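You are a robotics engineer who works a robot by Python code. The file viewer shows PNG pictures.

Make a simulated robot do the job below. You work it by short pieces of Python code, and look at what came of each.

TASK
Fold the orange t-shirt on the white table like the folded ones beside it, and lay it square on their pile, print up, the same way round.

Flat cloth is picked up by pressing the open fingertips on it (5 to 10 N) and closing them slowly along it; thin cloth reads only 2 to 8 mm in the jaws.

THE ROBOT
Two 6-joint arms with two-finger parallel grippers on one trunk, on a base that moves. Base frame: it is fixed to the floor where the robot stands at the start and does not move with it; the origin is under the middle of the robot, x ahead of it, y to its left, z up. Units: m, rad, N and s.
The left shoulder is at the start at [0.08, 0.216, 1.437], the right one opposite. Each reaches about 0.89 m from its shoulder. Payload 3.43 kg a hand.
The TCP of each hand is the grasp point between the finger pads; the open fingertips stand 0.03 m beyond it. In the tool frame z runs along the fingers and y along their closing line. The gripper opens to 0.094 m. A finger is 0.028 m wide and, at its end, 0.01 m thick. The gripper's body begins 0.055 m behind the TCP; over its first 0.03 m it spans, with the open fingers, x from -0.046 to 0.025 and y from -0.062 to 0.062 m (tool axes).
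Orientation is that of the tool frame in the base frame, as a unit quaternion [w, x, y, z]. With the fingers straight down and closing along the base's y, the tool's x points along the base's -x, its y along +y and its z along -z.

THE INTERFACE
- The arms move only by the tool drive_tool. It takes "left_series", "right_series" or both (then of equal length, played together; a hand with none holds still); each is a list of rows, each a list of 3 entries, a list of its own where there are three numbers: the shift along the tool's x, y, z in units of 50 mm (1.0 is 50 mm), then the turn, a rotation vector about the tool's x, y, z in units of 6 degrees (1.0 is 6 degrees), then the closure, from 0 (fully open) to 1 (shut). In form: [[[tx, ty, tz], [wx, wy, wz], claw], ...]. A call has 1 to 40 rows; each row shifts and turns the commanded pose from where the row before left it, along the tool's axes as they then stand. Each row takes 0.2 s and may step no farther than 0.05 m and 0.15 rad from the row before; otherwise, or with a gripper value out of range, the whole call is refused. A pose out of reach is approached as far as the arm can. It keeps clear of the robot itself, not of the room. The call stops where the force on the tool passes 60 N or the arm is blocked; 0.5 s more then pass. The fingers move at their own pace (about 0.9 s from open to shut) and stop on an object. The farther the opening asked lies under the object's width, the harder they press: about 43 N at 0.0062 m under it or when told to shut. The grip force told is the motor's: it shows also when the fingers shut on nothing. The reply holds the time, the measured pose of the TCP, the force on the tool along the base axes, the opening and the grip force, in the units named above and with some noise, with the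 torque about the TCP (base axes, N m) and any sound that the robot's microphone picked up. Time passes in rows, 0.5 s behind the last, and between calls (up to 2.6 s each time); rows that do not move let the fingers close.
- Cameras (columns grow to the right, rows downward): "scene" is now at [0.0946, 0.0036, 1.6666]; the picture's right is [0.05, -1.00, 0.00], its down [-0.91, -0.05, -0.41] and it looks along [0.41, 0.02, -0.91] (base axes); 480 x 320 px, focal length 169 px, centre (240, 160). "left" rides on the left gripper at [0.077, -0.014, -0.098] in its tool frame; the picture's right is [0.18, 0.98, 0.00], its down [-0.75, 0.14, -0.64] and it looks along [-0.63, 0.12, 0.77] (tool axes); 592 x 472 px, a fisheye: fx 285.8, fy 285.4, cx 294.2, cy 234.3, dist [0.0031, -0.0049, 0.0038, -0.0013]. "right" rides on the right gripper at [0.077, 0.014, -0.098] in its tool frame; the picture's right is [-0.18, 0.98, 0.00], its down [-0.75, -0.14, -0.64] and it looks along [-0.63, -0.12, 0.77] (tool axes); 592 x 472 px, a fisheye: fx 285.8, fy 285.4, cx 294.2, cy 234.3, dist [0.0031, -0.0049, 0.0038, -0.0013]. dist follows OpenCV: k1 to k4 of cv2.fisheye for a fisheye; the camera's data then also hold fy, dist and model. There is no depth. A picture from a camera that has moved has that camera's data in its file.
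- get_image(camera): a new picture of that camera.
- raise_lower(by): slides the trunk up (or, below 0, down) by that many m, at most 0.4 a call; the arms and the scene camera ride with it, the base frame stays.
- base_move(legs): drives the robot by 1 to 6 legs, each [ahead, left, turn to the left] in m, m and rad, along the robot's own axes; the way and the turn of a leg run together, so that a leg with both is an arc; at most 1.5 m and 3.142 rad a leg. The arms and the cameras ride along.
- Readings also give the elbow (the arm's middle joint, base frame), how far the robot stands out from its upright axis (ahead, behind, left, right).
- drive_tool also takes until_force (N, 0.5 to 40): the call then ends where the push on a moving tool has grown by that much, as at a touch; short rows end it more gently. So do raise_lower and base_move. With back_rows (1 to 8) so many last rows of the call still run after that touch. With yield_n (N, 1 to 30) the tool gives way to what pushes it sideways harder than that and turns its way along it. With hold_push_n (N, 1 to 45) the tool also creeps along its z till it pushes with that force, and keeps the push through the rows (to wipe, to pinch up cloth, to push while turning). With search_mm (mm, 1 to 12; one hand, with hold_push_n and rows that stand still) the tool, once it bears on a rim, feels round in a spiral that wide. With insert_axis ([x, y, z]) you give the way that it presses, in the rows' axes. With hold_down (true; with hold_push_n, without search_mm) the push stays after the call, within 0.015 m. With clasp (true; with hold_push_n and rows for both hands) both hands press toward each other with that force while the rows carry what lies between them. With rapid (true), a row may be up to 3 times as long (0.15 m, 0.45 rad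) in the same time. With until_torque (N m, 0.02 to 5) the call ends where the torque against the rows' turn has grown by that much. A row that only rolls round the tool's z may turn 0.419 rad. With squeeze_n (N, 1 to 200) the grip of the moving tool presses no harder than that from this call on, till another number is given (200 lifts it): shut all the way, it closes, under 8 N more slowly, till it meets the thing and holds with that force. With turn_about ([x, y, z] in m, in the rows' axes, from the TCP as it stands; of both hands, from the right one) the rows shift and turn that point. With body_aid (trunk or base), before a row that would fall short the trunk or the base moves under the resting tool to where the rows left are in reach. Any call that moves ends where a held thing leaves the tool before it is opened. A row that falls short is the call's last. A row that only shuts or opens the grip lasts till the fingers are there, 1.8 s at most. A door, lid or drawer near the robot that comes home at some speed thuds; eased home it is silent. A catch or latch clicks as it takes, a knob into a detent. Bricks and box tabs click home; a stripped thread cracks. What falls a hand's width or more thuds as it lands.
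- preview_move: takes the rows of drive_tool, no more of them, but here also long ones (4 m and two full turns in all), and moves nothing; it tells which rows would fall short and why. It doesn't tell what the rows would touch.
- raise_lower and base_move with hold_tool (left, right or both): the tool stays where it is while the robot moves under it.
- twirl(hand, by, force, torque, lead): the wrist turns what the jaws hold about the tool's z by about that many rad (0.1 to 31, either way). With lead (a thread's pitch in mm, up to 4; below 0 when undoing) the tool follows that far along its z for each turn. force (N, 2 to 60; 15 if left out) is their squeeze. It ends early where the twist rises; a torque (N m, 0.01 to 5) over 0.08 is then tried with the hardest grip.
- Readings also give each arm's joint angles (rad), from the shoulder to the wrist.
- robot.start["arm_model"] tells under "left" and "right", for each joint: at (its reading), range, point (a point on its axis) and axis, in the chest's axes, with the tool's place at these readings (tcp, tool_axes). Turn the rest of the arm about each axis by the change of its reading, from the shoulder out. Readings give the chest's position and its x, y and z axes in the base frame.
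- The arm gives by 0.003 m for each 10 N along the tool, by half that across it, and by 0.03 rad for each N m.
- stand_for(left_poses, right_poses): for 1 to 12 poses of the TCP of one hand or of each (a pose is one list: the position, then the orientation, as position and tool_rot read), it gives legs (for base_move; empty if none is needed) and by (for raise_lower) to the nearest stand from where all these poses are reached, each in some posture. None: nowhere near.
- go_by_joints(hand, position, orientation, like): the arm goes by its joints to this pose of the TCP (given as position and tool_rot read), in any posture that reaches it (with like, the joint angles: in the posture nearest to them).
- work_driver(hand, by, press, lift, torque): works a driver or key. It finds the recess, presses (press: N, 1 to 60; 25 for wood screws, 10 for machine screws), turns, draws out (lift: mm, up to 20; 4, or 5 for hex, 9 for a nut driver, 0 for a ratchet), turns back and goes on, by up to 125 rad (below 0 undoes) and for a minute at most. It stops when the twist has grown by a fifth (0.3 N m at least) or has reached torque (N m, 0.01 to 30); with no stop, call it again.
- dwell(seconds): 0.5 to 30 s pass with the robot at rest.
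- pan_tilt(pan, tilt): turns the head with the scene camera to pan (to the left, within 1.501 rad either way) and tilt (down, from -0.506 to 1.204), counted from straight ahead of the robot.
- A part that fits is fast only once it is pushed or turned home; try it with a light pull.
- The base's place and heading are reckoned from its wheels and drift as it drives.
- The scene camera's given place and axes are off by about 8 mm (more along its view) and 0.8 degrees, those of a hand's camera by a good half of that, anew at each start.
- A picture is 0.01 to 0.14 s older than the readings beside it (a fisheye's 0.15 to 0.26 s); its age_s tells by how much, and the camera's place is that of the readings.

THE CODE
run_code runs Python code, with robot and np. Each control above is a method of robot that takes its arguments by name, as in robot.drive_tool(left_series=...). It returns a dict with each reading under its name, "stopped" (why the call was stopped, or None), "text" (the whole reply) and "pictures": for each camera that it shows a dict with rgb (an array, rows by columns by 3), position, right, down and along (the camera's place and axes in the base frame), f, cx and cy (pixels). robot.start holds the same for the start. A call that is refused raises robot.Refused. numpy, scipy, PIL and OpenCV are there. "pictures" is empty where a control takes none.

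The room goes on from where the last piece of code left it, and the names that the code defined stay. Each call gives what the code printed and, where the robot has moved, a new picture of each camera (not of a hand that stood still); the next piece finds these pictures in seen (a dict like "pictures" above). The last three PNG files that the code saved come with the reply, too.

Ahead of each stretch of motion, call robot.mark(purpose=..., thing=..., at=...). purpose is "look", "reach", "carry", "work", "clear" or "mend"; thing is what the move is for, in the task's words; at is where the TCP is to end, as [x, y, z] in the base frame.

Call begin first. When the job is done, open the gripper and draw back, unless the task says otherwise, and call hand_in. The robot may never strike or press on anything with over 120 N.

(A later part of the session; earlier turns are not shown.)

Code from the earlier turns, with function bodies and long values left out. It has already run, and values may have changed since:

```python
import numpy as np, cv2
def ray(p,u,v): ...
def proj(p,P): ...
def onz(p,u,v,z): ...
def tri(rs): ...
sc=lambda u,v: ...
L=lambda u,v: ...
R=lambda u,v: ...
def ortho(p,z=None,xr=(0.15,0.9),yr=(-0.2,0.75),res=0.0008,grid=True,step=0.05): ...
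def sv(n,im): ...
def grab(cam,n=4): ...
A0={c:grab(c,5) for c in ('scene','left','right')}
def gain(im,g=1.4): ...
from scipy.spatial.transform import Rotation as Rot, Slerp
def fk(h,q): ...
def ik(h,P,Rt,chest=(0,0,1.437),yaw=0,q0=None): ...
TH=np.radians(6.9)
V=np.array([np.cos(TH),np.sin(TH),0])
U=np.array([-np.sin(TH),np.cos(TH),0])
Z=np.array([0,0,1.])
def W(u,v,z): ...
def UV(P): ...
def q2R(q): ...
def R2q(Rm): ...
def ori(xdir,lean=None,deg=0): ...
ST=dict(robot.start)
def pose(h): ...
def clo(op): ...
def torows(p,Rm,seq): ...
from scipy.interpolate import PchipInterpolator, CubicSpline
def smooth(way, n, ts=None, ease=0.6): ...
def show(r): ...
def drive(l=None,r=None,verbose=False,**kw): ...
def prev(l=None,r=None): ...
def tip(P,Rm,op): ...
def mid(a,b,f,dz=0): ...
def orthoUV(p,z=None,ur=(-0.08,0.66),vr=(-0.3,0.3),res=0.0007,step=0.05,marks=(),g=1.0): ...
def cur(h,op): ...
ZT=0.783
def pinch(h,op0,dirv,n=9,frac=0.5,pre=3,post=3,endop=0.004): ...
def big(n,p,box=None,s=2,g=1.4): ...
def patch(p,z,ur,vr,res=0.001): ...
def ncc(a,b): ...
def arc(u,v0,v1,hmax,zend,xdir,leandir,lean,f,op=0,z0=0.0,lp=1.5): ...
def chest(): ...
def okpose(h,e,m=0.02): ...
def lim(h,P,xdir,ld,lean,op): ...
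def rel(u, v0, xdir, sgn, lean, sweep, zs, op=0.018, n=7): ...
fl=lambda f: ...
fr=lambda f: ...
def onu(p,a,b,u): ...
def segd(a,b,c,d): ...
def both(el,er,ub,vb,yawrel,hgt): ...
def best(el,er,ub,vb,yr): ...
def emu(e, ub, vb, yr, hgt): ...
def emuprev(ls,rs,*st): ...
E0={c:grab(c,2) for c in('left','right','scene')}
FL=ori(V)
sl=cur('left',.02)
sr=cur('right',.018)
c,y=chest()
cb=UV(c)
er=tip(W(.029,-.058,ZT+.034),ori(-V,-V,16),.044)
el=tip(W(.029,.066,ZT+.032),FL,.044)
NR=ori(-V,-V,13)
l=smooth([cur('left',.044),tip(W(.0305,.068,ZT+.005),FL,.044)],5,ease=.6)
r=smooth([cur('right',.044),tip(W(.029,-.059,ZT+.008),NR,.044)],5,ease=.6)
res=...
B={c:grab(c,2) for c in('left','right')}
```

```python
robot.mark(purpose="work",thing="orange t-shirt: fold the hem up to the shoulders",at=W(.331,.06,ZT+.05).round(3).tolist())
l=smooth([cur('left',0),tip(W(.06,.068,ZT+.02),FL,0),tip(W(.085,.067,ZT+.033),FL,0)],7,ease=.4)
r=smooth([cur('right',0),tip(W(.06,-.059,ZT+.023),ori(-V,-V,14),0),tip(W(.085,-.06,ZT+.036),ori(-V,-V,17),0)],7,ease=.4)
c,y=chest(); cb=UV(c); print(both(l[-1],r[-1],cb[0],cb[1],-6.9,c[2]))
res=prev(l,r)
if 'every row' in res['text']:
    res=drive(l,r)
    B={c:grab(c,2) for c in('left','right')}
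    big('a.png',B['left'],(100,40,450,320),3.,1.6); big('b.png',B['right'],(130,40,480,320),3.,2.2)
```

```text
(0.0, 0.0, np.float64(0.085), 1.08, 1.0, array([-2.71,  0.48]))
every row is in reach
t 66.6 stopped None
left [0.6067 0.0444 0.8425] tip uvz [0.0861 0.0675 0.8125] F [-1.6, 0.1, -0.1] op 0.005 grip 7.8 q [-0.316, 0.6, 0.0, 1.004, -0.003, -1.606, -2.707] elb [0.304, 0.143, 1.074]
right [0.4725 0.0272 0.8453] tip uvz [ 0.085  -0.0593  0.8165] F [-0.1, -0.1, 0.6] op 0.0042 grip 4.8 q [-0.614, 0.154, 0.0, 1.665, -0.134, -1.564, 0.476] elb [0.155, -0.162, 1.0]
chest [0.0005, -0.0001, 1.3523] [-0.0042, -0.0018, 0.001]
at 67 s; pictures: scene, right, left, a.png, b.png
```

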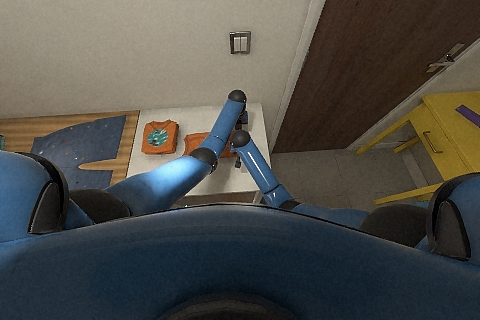

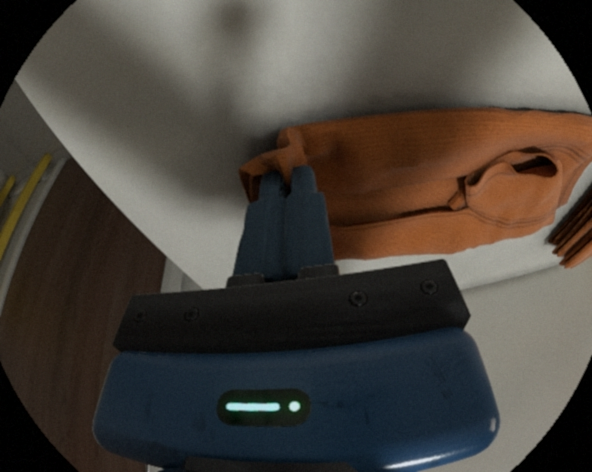

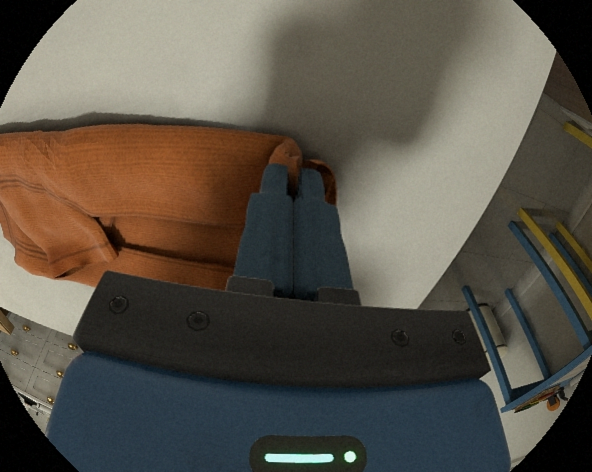

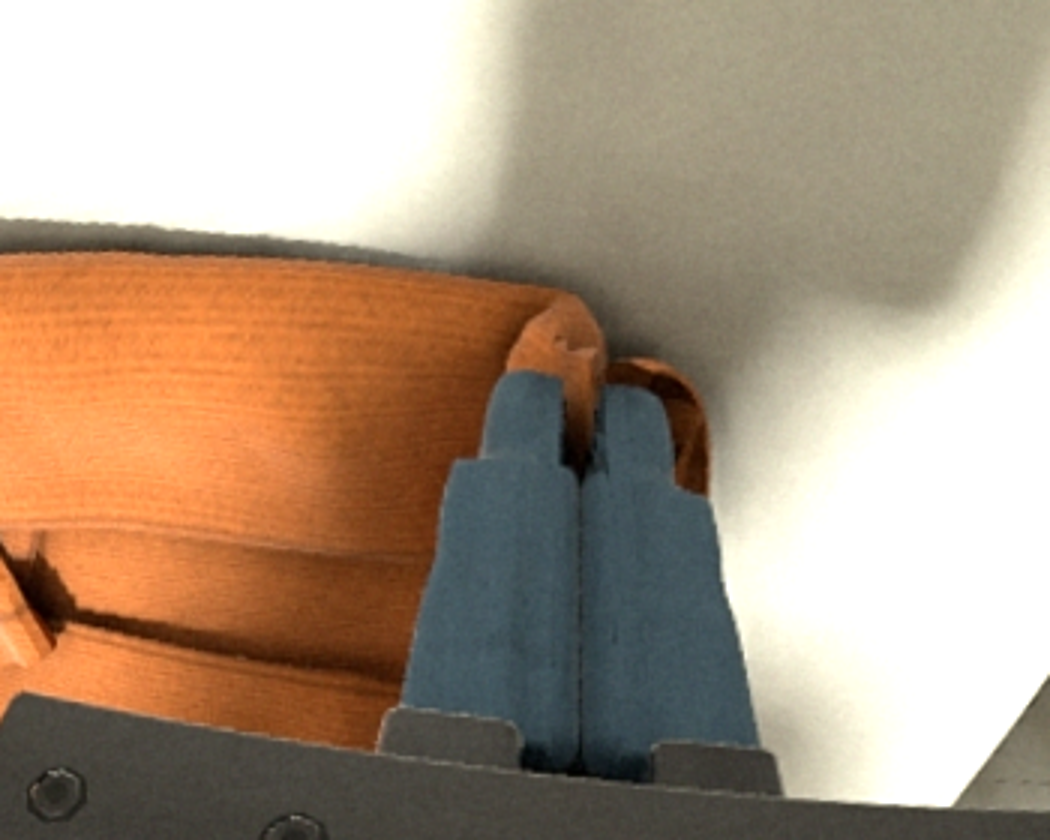

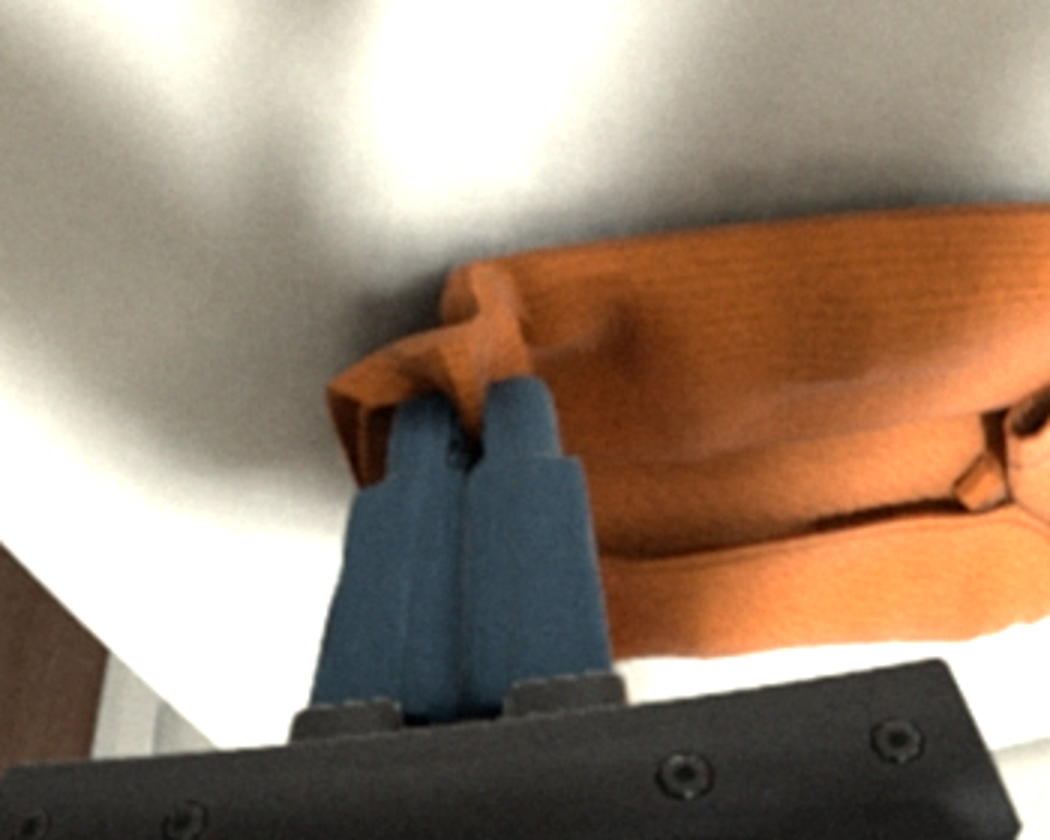

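```python
res=robot.raise_lower(by=0.062); ST.update(res); show(res)
d=0.222*U; hd=ST['robot x, y, heading'][2]
leg=[float(d[0]*np.cos(hd)+d[1]*np.sin(hd)),float(-d[0]*np.sin(hd)+d[1]*np.cos(hd)),0.0]
res=robot.base_move(legs=[leg]); ST.update(res); show(res); print(res['text'].splitlines()[-1])
B={c:grab(c,2) for c in('left','right','scene')}
sv('a.png',orthoUV(B['scene'],z=ZT+.006))
sv('b.png',orthoUV(B['left'],z=ZT+.006,ur=(0.1,0.62),vr=(-0.14,0.2),res=0.0005,step=.02,g=1.3))
sv('c.png',orthoUV(B['right'],z=ZT+.006,ur=(0.1,0.62),vr=(-0.14,0.2),res=0.0005,step=.02,g=1.7))
```

```text
t 68.0 stopped None
left [0.6064 0.0447 0.9042] tip uvz [0.0864 0.0672 0.8742] F [-1.1, -0.1, -1.1] op 0.005 grip 8.5 q [-0.316, 0.6, 0.0, 1.004, -0.003, -1.606, -2.707] elb [0.304, 0.143, 1.136]
right [0.4728 0.0272 0.9063] tip uvz [ 0.0849 -0.059   0.8775] F [-1.6, -1.6, -1.0] op 0.0042 grip 5.4 q [-0.613, 0.155, 0.0, 1.662, -0.134, -1.56, 0.476] elb [0.156, -0.162, 1.062]
chest [0.0004, -0.0, 1.4142] [-0.0042, -0.0018, 0.001]
t 70.5 stopped None
left [0.5802 0.2633 0.9043] tip uvz [0.3065 0.0674 0.8743] F [-0.9, 0.6, -0.3] op 0.005 grip 8.1 q [-0.316, 0.6, 0.0, 1.005, -0.003, -1.607, -2.707] elb [0.278, 0.362, 1.136]
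right [0.4466 0.2464 0.9067] tip uvz [ 0.3056 -0.0587  0.8779] F [-2.1, -1.6, 2.1] op 0.0042 grip 5.7 q [-0.613, 0.155, 0.0, 1.662, -0.134, -1.562, 0.476] elb [0.128, 0.058, 1.062]
chest [-0.0261, 0.2218, 1.4141] [-0.0275, 0.2184, -0.006]
head pan, tilt: [0.054, 1.145]
at 71 s; pictures: scene, right, left, a.png, b.png, c.png
```

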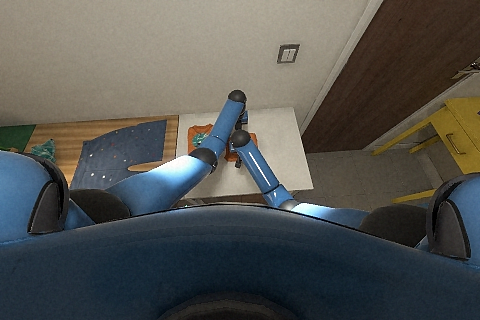

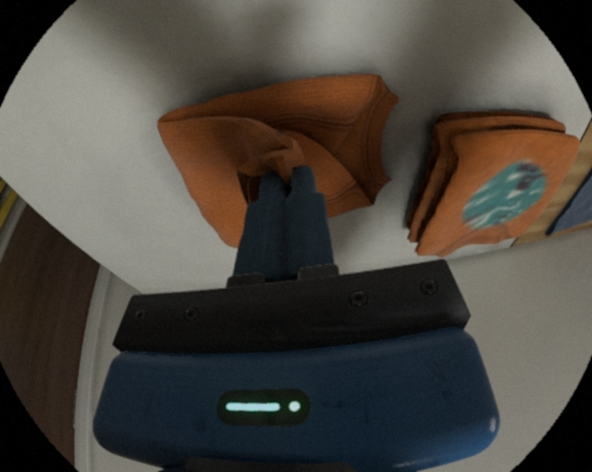

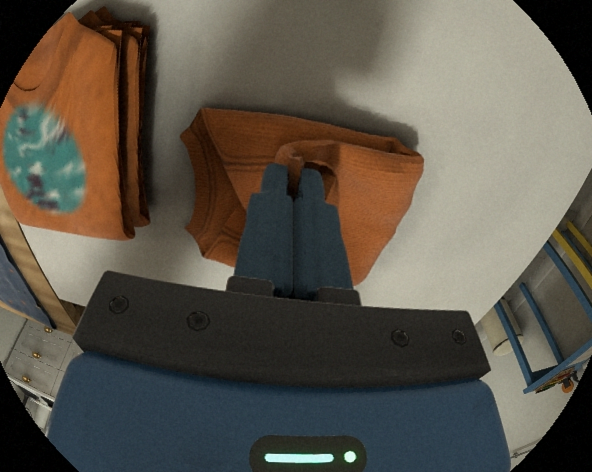

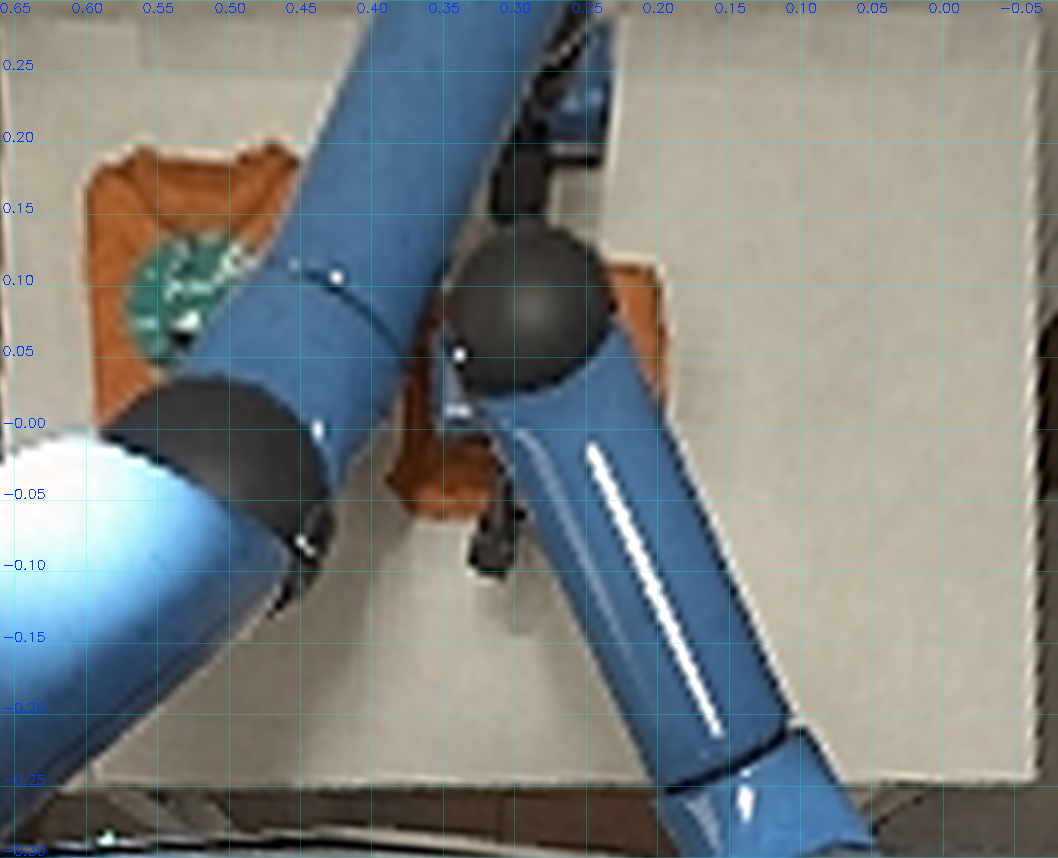

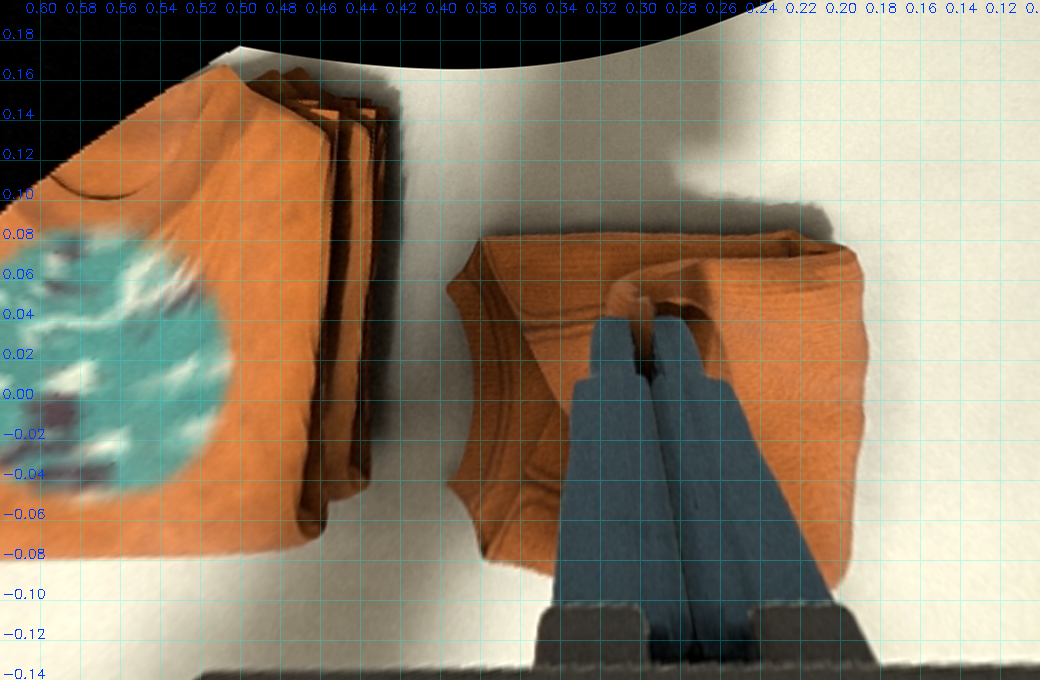

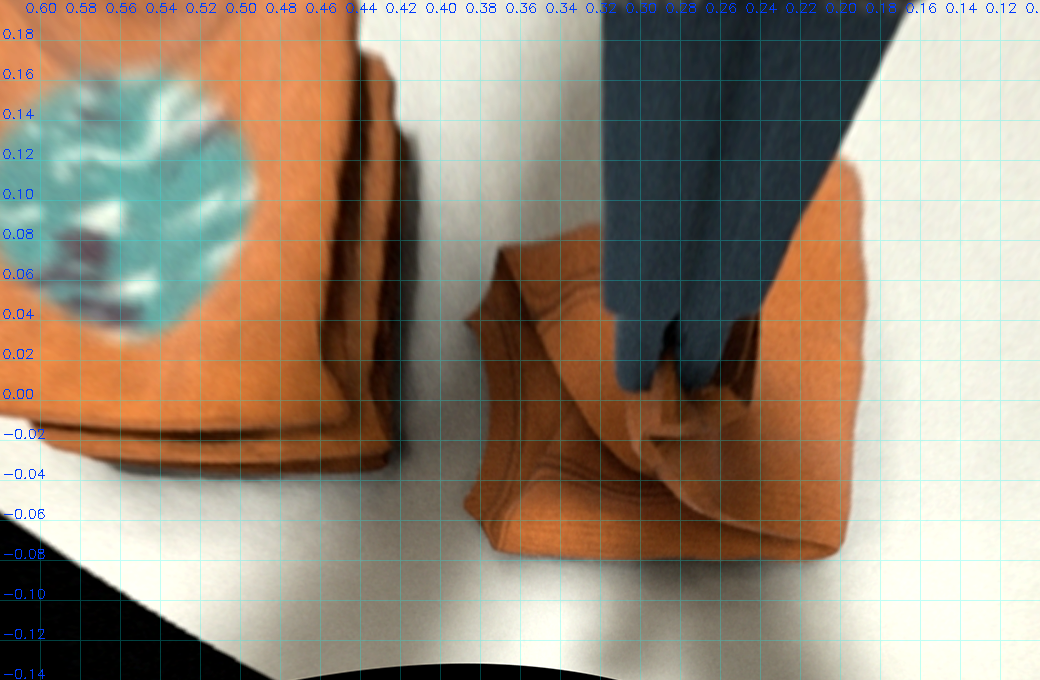

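```python
F0={c:grab(c,4) for c in('left','right','scene')}
for z in(0.825,0.83,0.835,0.84,0.845):
    print(z,[round(ncc(patch(F0['left'],z,(0.46,0.56),(0.0,0.11)),patch(F0[k],z,(0.46,0.56),(0.0,0.11))),3) for k in('right','scene')])
kw=dict(z=0.835,ur=(0.38,0.64),vr=(-0.07,0.19),res=0.0003,step=.02)
sv('a.png',orthoUV(F0['left'],g=1.2,**kw)); sv('b.png',orthoUV(F0['right'],g=1.6,**kw)); sv('c.png',orthoUV(A0['left'],g=1.3,**kw))
```

```text
0.825 [np.float64(0.444), np.float64(-0.008)]
0.83 [np.float64(0.419), np.float64(0.079)]
0.835 [np.float64(0.272), np.float64(0.244)]
0.84 [np.float64(0.256), np.float64(0.476)]
0.845 [np.float64(0.042), np.float64(0.507)]
at 71 s; pictures: a.png, b.png, c.png
```

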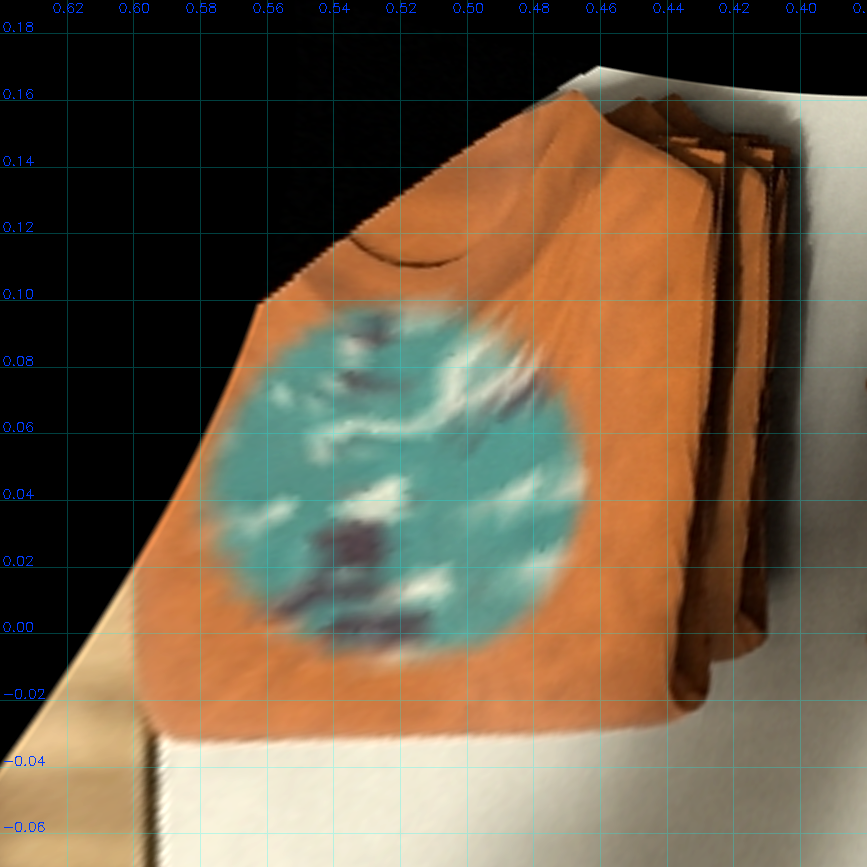

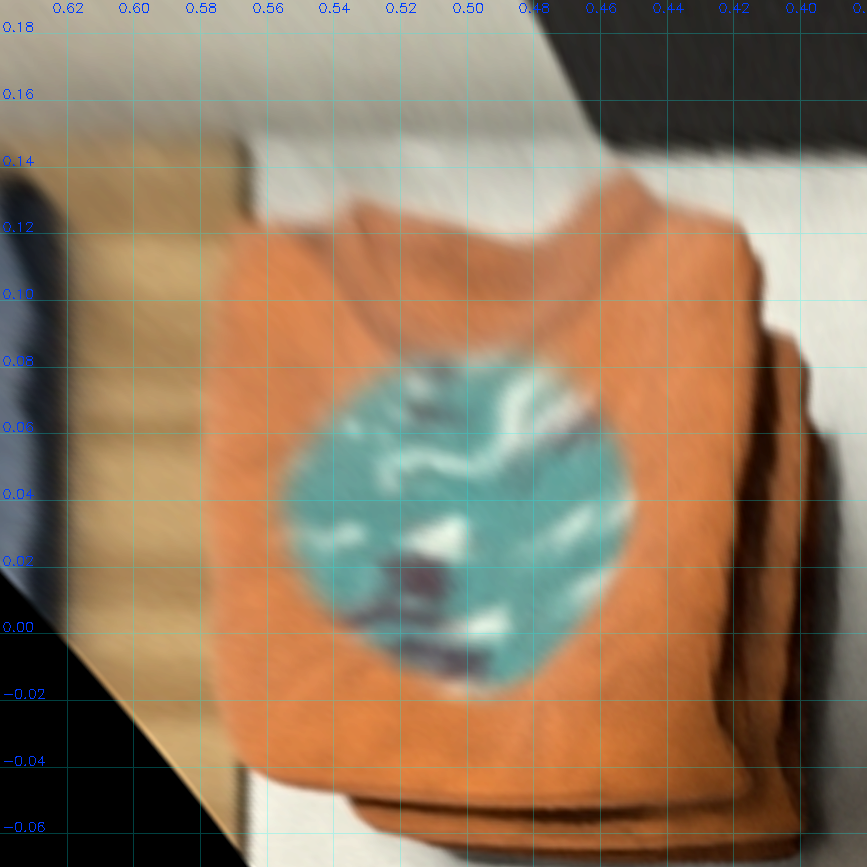

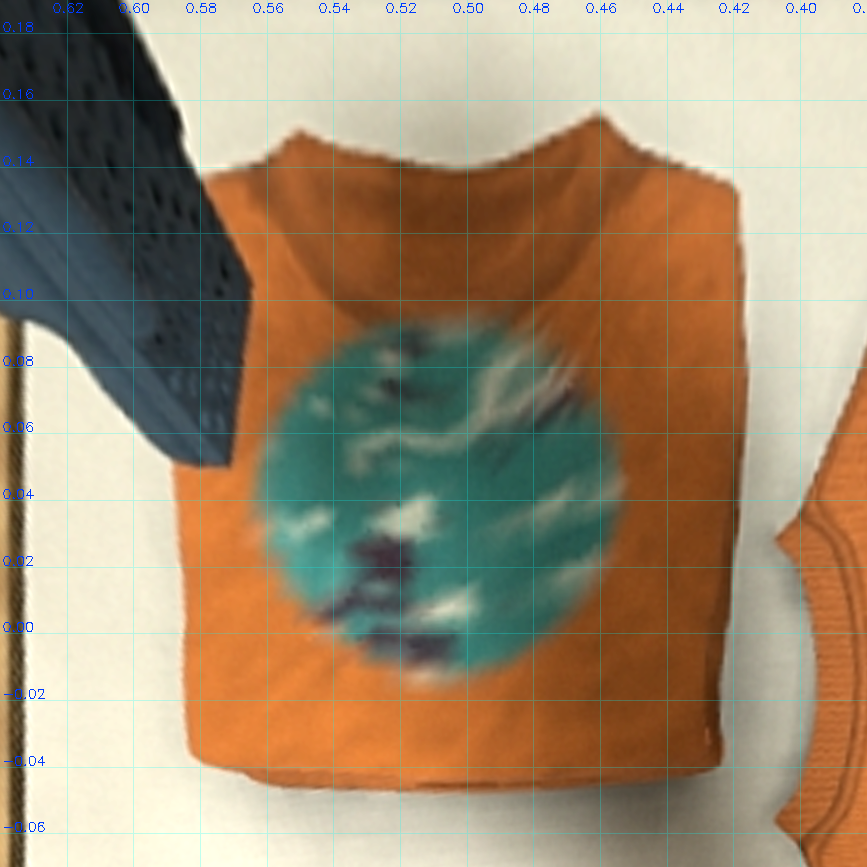

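```python
def stand():
    c=np.array(ST['chest position']); ax=np.array(ST['chest axes']); yaw=np.arctan2(ax[0][1],ax[0][0]); cb=UV(c)
    return cb[0],cb[1],np.degrees(yaw-TH),c[2]
def chest():
    ax=np.array(ST['chest axes']); return np.array(ST['chest position']),np.arctan2(ax[0][1],ax[0][0])
print(stand(),ST['chest axes'])
l=smooth([cur('left',0),tip(W(.32,.067,ZT+.058),FL,0),tip(W(.329,.066,ZT+.021),FL,0)],9,ease=.5)
r=smooth([cur('right',0),tip(W(.32,-.06,ZT+.061),ori(-V,-V,17),0),tip(W(.329,-.061,ZT+.024),ori(-V,-V,17),0)],9,ease=.5)
print([both(a,b,*stand())[:3] for a,b in zip(l[::2],r[::2])])
for u in(.35,.38):
  for ln in(13,17): print(u,ln,both(tip(W(u,.064,ZT+.012),FL,0),tip(W(u,-.062,ZT+.015),ori(-V,-V,ln),0),*stand()))
res=prev(l,r)
if 'every row' in res['text']:
    res=drive(l,r)
    B={c:grab(c,2) for c in('left','right','scene')}
    kw=dict(z=ZT+.012,ur=(0.15,0.45),vr=(-0.12,0.12),res=0.0003,step=.02)
    sv('a.png',orthoUV(B['left'],g=1.4,**kw)); sv('b.png',orthoUV(B['right'],g=1.9,**kw))
```

```text
(np.float64(0.33804952104713404), np.float64(-0.5393944487291312), np.float64(-7.157829267470714), np.float64(1.4141)) [[1.0, -0.0045, -0.0003], [0.0045, 1.0, -0.0008], [0.0003, 0.0008, 1.0]]
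[(0.0, 0.0, np.float64(0.085)), (0.0, 0.0, np.float64(0.087)), (0.0, 0.0, np.float64(0.09)), (0.0, 0.0, np.float64(0.096)), (0.0, 0.0, np.float64(0.1))]
0.35 13 (0.0, 0.0, np.float64(0.086), 1.13, 1.07, array([-2.77,  0.58]))
0.35 17 (0.0, 0.0, np.float64(0.096), 1.13, 1.07, array([-2.77,  0.61]))
0.38 13 (0.0, 0.0, np.float64(0.076), 1.12, 1.08, array([-2.83,  0.64]))
0.38 17 (0.0, 0.0, np.float64(0.085), 1.12, 1.07, array([-2.83,  0.67]))
every row is in reach
t 72.9 stopped None
left [0.5765 0.2844 0.8344] tip uvz [0.3279 0.0664 0.8044] F [-1.0, -0.7, 2.7] op 0.005 grip 7.9 q [-0.279, 0.62, 0.0, 0.747, -0.003, -1.368, -2.742] elb [0.285, 0.368, 1.141]
right [0.4411 0.2681 0.8358] tip uvz [ 0.3279 -0.0612  0.8071] F [-1.5, -1.2, 1.4] op 0.0042 grip 5.5 q [-0.667, 0.175, 0.0, 1.414, -0.157, -1.335, 0.564] elb [0.131, 0.065, 1.064]
chest [-0.0262, 0.2206, 1.4142] [-0.0274, 0.2181, -0.006]
at 73 s; pictures: scene, right, left, a.png, b.png
```

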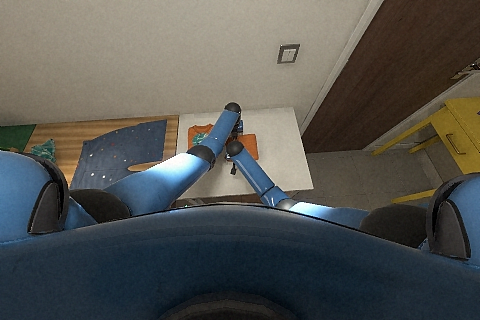

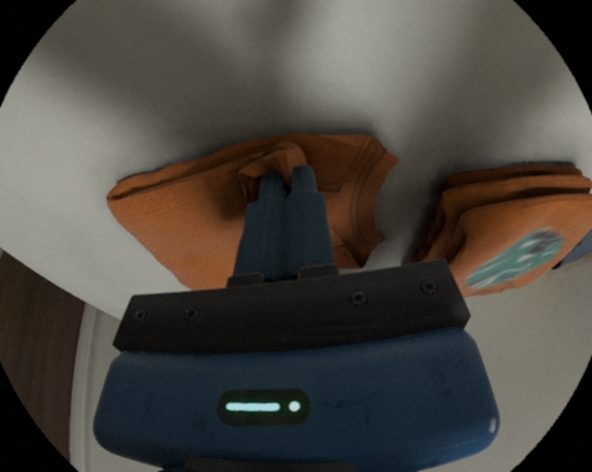

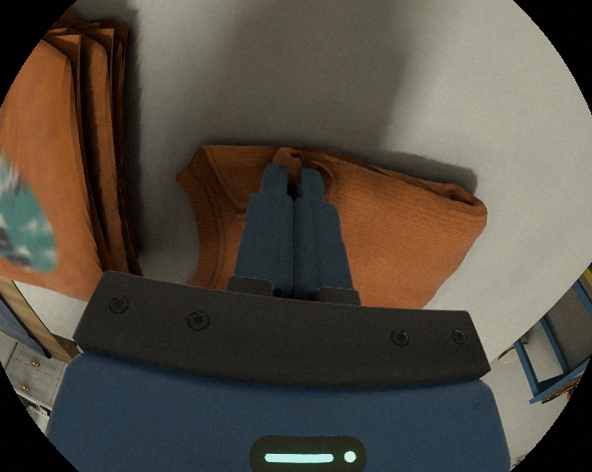

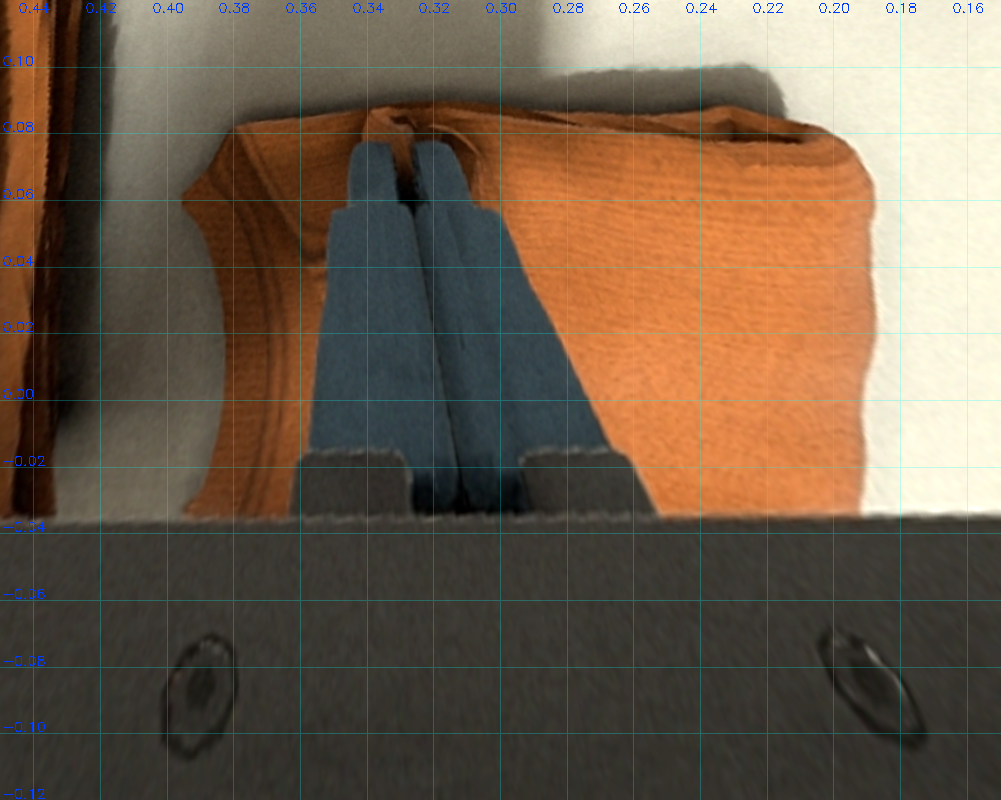

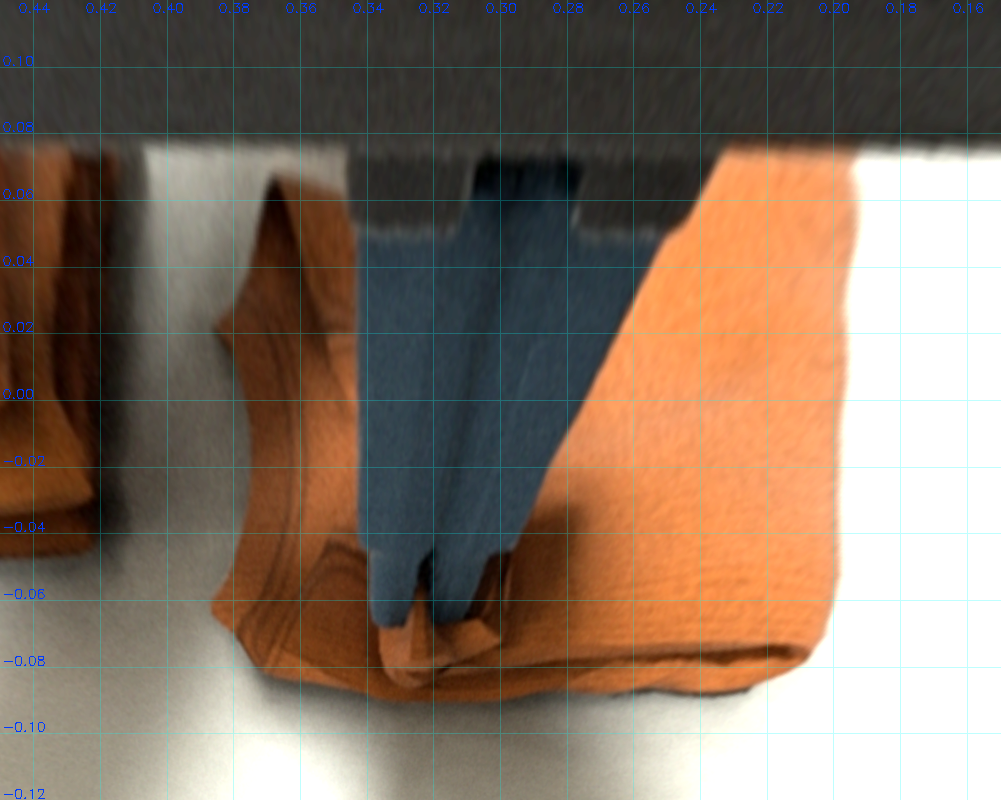

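```python
robot.mark(purpose="clear",thing="orange t-shirt: hem",at=W(.37,.064,ZT+.065).round(3).tolist())
prof=[(.328,.021,.02,17),(.327,.020,.02,17),(.326,.018,.02,17),(.326,.016,.02,17),(.331,.015,.02,17),(.339,.015,.02,17.5),(.348,.015,.02,18),(.357,.015,.02,18.5),(.366,.015,.02,19),(.374,.016,.02,19.5),(.379,.021,.02,20),(.378,.029,.022,21),(.372,.035,.032,21),(.364,.038,.044,21),(.358,.038,.052,21)]
l=[tip(W(u,.065,ZT+z),FL,op) for u,z,op,a in prof]
r=[tip(W(u,-.061,ZT+z+.003),ori(-V,-V,a),op) for u,z,op,a in prof]
print([both(a,b,*stand())[:3] for a,b in zip(l[::2],r[::2])])
res=prev(l,r)
if 'every row' in res['text']:
    res=drive(l,r)
    B={c:grab(c,3) for c in('left','right','scene')}
    kw=dict(z=ZT+.012,ur=(0.15,0.45),vr=(-0.12,0.12),res=0.0003,step=.02)
    sv('a.png',orthoUV(B['left'],g=1.6,**kw)); sv('b.png',orthoUV(B['right'],g=2.1,**kw))
```

```text
[(0.0, 0.0, np.float64(0.099)), (0.0, 0.0, np.float64(0.102)), (0.0, 0.0, np.float64(0.101)), (0.0, 0.0, np.float64(0.098)), (0.0, 0.0, np.float64(0.093)), (0.0, 0.0, np.float64(0.088)), (0.0, 0.0, np.float64(0.087)), (0.0, 0.0, np.float64(0.09))]
right hand would fall short: row 10, 11 (row 10: the arm would meet the other arm; short by 0.004 m and 0.0 rad; the last pose is in reach with the trunk moved by 0.05 m; with body_aid the robot looks for a place from which the rows are in reach)
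at 73 s; pictures: scene
```

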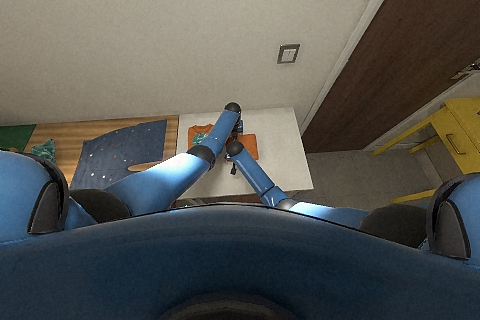

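```python
def ori2(xdir,av,au):
    # lean toward -V by av, then toward +U by au (degrees)
    return Rot.from_rotvec(np.cross(Z,U)*np.radians(au)).as_matrix()@ori(xdir,-V,av)
aus=[0,-1,-2,-3,-4,-5,-6,-7,-8,-8,-8,-7,-5,-3,-1]
r=[tip(W(u,-.061,ZT+z+.004),ori2(-V,min(a,19),au),op) for (u,z,op,a),au in zip(prof,aus)]
print([both(a,b,*stand())[:3] for a,b in zip(l[::2],r[::2])])
res=prev(l,r)
if 'every row' in res['text']:
    res=drive(l,r)
    B={c:grab(c,3) for c in('left','right','scene')}
    kw=dict(z=ZT+.012,ur=(0.15,0.45),vr=(-0.12,0.12),res=0.0003,step=.02)
    sv('a.png',orthoUV(B['left'],g=1.6,**kw)); sv('b.png',orthoUV(B['right'],g=2.1,**kw))
```

```text
[(0.0, 0.0, np.float64(0.099)), (0.0, 0.0, np.float64(0.106)), (0.0, 0.0, np.float64(0.111)), (0.0, 0.0, np.float64(0.113)), (0.0, 0.0, np.float64(0.116)), (0.0, 0.0, np.float64(0.109)), (0.0, 0.0, np.float64(0.096)), (0.0, 0.0, np.float64(0.088))]
every row is in reach
t 76.3 stopped None
left [0.5711 0.3164 0.8509] tip uvz [0.36   0.0648 0.8209] F [-2.3, 2.2, -0.6] op 0.0518 grip 0.0 q [-0.22, 0.536, 0.0, 0.946, 0.007, -1.48, -2.794] elb [0.266, 0.387, 1.121]
right [0.437  0.2971 0.8534] tip uvz [ 0.3579 -0.0609  0.825 ] F [-1.3, -1.0, 1.7] op 0.0521 grip 0.1 q [-0.726, 0.192, 0.0, 1.44, -0.169, -1.346, 0.614] elb [0.132, 0.074, 1.066]
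chest [-0.0261, 0.2205, 1.4141] [-0.0274, 0.2181, -0.006]
at 77 s; pictures: scene, right, left, a.png, b.png
```

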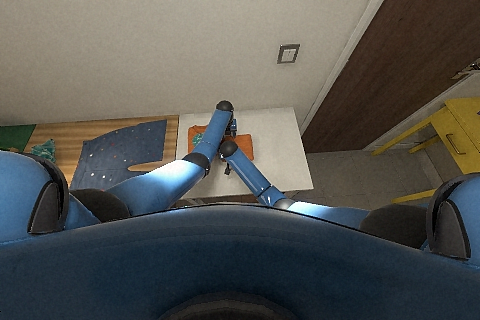

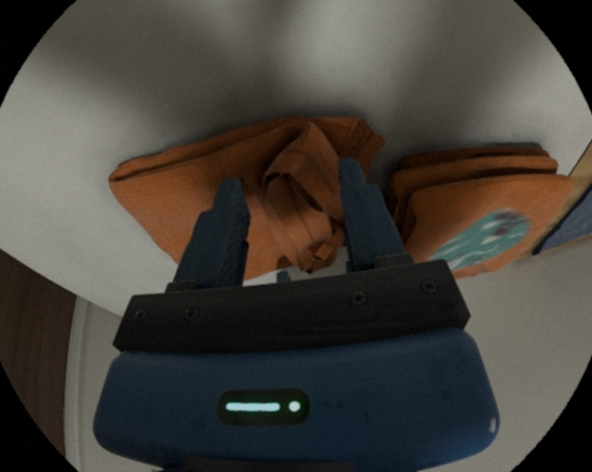

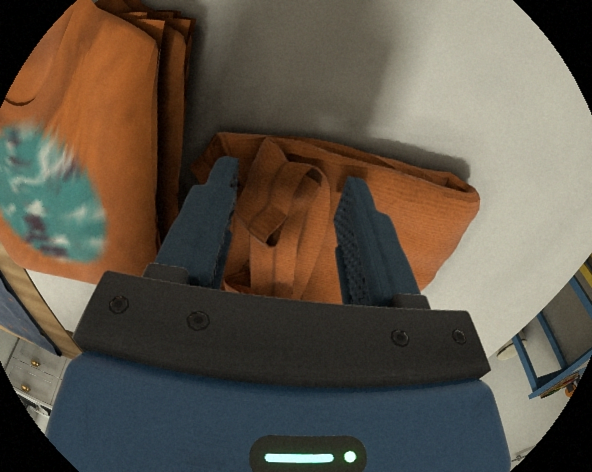

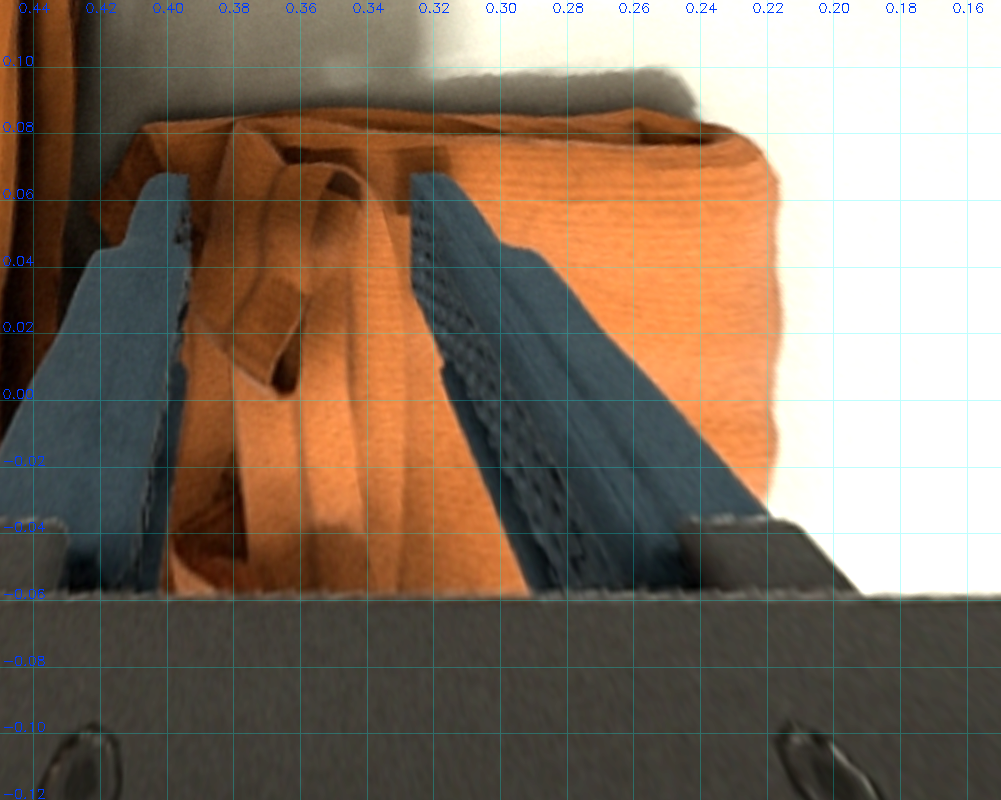

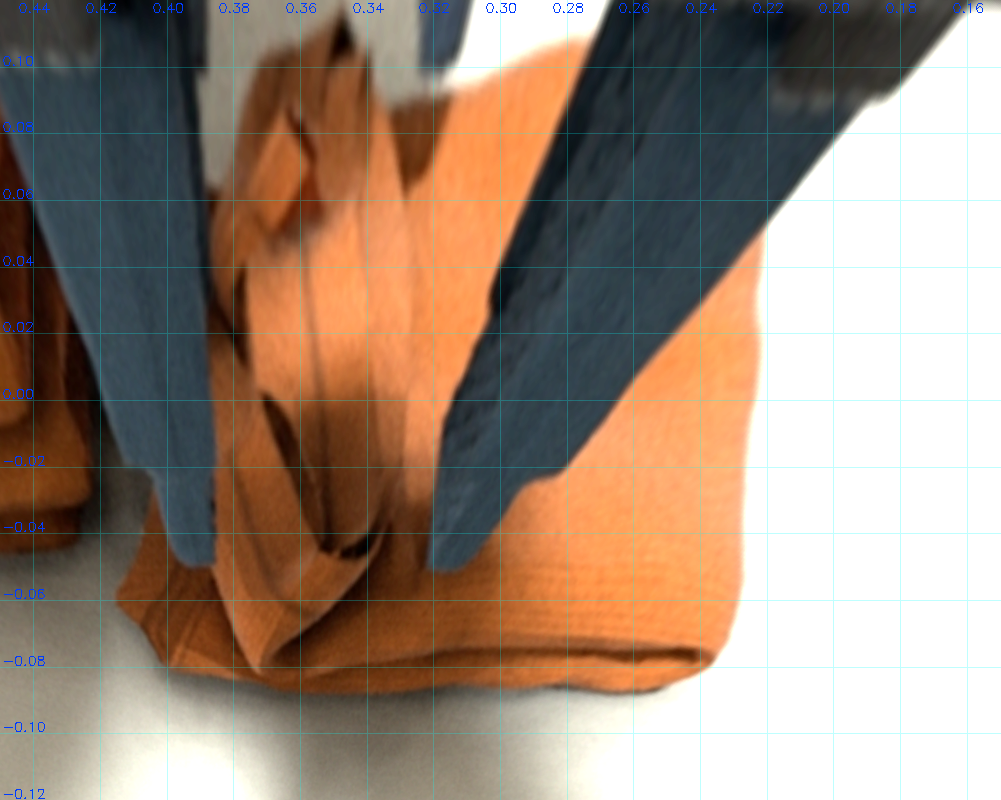

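```python
def slide_pose(f,z=.008,op=.008,tilt=0):
    ks=[0,.25,.6,1]
    um=PchipInterpolator(ks,[.309,.288,.296,.335])(f); vm=PchipInterpolator(ks,[0,-.045,-.12,-.197])(f); a=np.radians(PchipInterpolator(ks,[0,10,47,90])(f))
    Rz=Rot.from_euler('z',a).as_matrix(); m=W(um,vm,ZT+z); g=min(1,np.degrees(a)/70)
    ll=4*g; lr=12-8*g
    el=tip(m+Rz@(0.06*V)+Z*.014*np.sin(np.radians(ll)),Rz@ori(V,V,ll),op); er=tip(m-Rz@(0.06*V)+Z*.014*np.sin(np.radians(lr)),Rz@ori(-V,-V,lr),op)
    return el,er
print([both(*slide_pose(f),*stand())[:3] for f in np.linspace(0,1,7)])
def hor(side,pitch,yawout=8):
    # fingers toward +V, pitched down by pitch degrees; camera on the outer side
    s=1 if side=='left' else -1
    Rm=ori(s*U,-V,90-pitch)
    return Rot.from_rotvec(Rm[:,1]*np.radians(-yawout)).as_matrix()@Rm
for h in('left','right'): print(h,'tool z in uvz',[round(float(hor(h,0)[:,2]@a),2) for a in(U,V,Z)])
for vb in(-.70,-.76,-.82):
  for hgt in(1.3,1.35,1.414):
    el=tip(W(.395,-.268,ZT+.005),hor('left',5),.06); er=tip(W(.275,-.268,ZT+.005),hor('right',5),.06)
    q,e,p=ik('left',el[0],el[1],W(.338,vb,hgt),TH-.12,[-.6,-.2,0,1.2,0,.6,-1.5])
    q2,e2,p2=ik('right',er[0],er[1],W(.338,vb,hgt),TH-.12,[-.6,-.2,0,1.2,0,.6,-1.5])
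    print(vb,hgt,round(e,3),q.round(2),round(e2,3),q2.round(2),UV(p[3]).round(2),UV(p[5]).round(2))
```

```text
[(0.0, 0.0, np.float64(0.094)), (0.0, 0.0, np.float64(0.102)), (0.0, 0.0, np.float64(0.12)), (0.0, 0.0, np.float64(0.136)), (0.0, 0.0, np.float64(0.134)), (0.0, 0.0, np.float64(0.133)), (0.0, 0.0, np.float64(0.133))]
left tool z in uvz [-0.14, 0.99, -0.0]
right tool z in uvz [0.14, 0.99, 0.0]
-0.7 1.3 0.0 [-0.76 -0.47  0.    1.66  1.29  0.77 -2.67] 0.0 [-0.84 -0.36  0.    1.59  1.23  0.62 -2.66] [ 0.64 -0.68  0.96] [ 0.43 -0.5   0.81]
-0.7 1.35 0.0 [-0.76 -0.4   0.    1.43  1.15  0.83 -2.47] 0.0 [-0.84 -0.29  0.    1.36  1.04  0.68 -2.42] [ 0.62 -0.66  1.  ] [ 0.43 -0.5   0.81]
-0.7 1.414 0.0 [-0.76 -0.25  0.    1.06  0.98  0.94 -2.21] 0.0 [-0.84 -0.14  0.    0.97  0.83  0.83 -2.13] [ 0.59 -0.63  1.05] [ 0.43 -0.5   0.81]
-0.76 1.3 0.0 [-0.52 -0.36  0.    1.6   1.16  0.55 -2.61] 0.0 [-0.67 -0.24  0.    1.5   1.12  0.46 -2.6 ] [ 0.6  -0.73  0.95] [ 0.43 -0.5   0.81]
-0.76 1.35 0.0 [-0.52 -0.29  0.    1.36  0.95  0.63 -2.36] 0.0 [-0.67 -0.16  0.    1.26  0.87  0.55 -2.31] [ 0.58 -0.71  0.99] [ 0.43 -0.5   0.81]
-0.76 1.414 0.0 [-0.52 -0.15  0.    0.97  0.73  0.79 -2.08] 0.0 [-0.67 -0.    0.    0.82  0.62  0.76 -2.  ] [ 0.55 -0.67  1.05] [ 0.43 -0.5   0.81]
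-0.82 1.3 0.0 [-0.37 -0.23  0.    1.5   1.04  0.41 -2.53] 0.0 [-0.57 -0.09  0.    1.37  1.    0.37 -2.5 ] [ 0.56 -0.76  0.94] [ 0.43 -0.5   0.81]
-0.82 1.35 0.0 [-0.37 -0.16  0.    1.26  0.77  0.51 -2.23] 0.0 [-0.57 -0.02  0.    1.11  0.7   0.49 -2.17] [ 0.55 -0.73  0.99] [ 0.43 -0.5   0.81]
-0.82 1.414 0.0 [-0.37 -0.    0.    0.82  0.54  0.73 -1.94] 0.0 [-0.57  0.2   0.    0.55  0.44  0.78 -1.86] [ 0.53 -0.68  1.05] [ 0.43 -0.5   0.81]
at 77 s; pictures: none, as the robot has not moved
```

```python
robot.mark(purpose="mend",thing="orange t-shirt: press on the packet behind the turned-back hem",at=W(.309,.06,ZT+.04).round(3).tolist())
el,er=slide_pose(0,z=.011,op=.012)
sl=cur('left',.052); sr=cur('right',.052)
l=smooth([sl,tip(W(.338,.063,ZT+.046),FL,.035),tip(W(.312,.06,ZT+.04),FL,.012),tip(W(.307,.06,ZT+.011),FL,.012)],11,ts=[0,1,2,4],ease=.3)
r=smooth([sr,tip(W(.338,-.06,ZT+.05),ori(-V,-V,19),.035),tip(W(.312,-.06,ZT+.044),ori(-V,-V,16),.012),tip(W(.307,-.06,ZT+.014),ori(-V,-V,12),.012)],11,ts=[0,1,2,4],ease=.3)
print([both(a,b,*stand())[:3] for a,b in zip(l[::2],r[::2])])
res=prev(l,r)
if 'every row' in res['text']:
    res=drive(l,r)
    B={c:grab(c,3) for c in('left','right')}
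    kw=dict(z=ZT+.012,ur=(0.15,0.45),vr=(-0.12,0.12),res=0.0003,step=.02)
    sv('a.png',orthoUV(B['left'],g=1.6,**kw)); sv('b.png',orthoUV(B['right'],g=2.1,**kw))
```

```text
[(0.0, 0.0, np.float64(0.089)), (0.0, 0.0, np.float64(0.088)), (0.0, 0.0, np.float64(0.09)), (0.0, 0.0, np.float64(0.09)), (0.0, 0.0, np.float64(0.092)), (0.0, 0.0, np.float64(0.094))]
every row is in reach
t 79.3 stopped None
left [0.5722 0.2674 0.8226] tip uvz [0.3114 0.0601 0.7926] F [-1.0, 0.1, 3.3] op 0.0115 grip 0.1 q [-0.309, 0.648, 0.0, 0.656, 0.0, -1.304, -2.705] elb [0.291, 0.359, 1.148]
right [0.4467 0.2477 0.8267] tip uvz [ 0.3069 -0.0606  0.7974] F [-1.4, 0.2, 2.6] op 0.0118 grip 0.1 q [-0.6, 0.197, 0.0, 1.367, -0.099, -1.379, 0.483] elb [0.142, 0.065, 1.066]
chest [-0.0266, 0.2204, 1.4142] [-0.0274, 0.2181, -0.006]
at 80 s; pictures: scene, right, left, a.png, b.png
```

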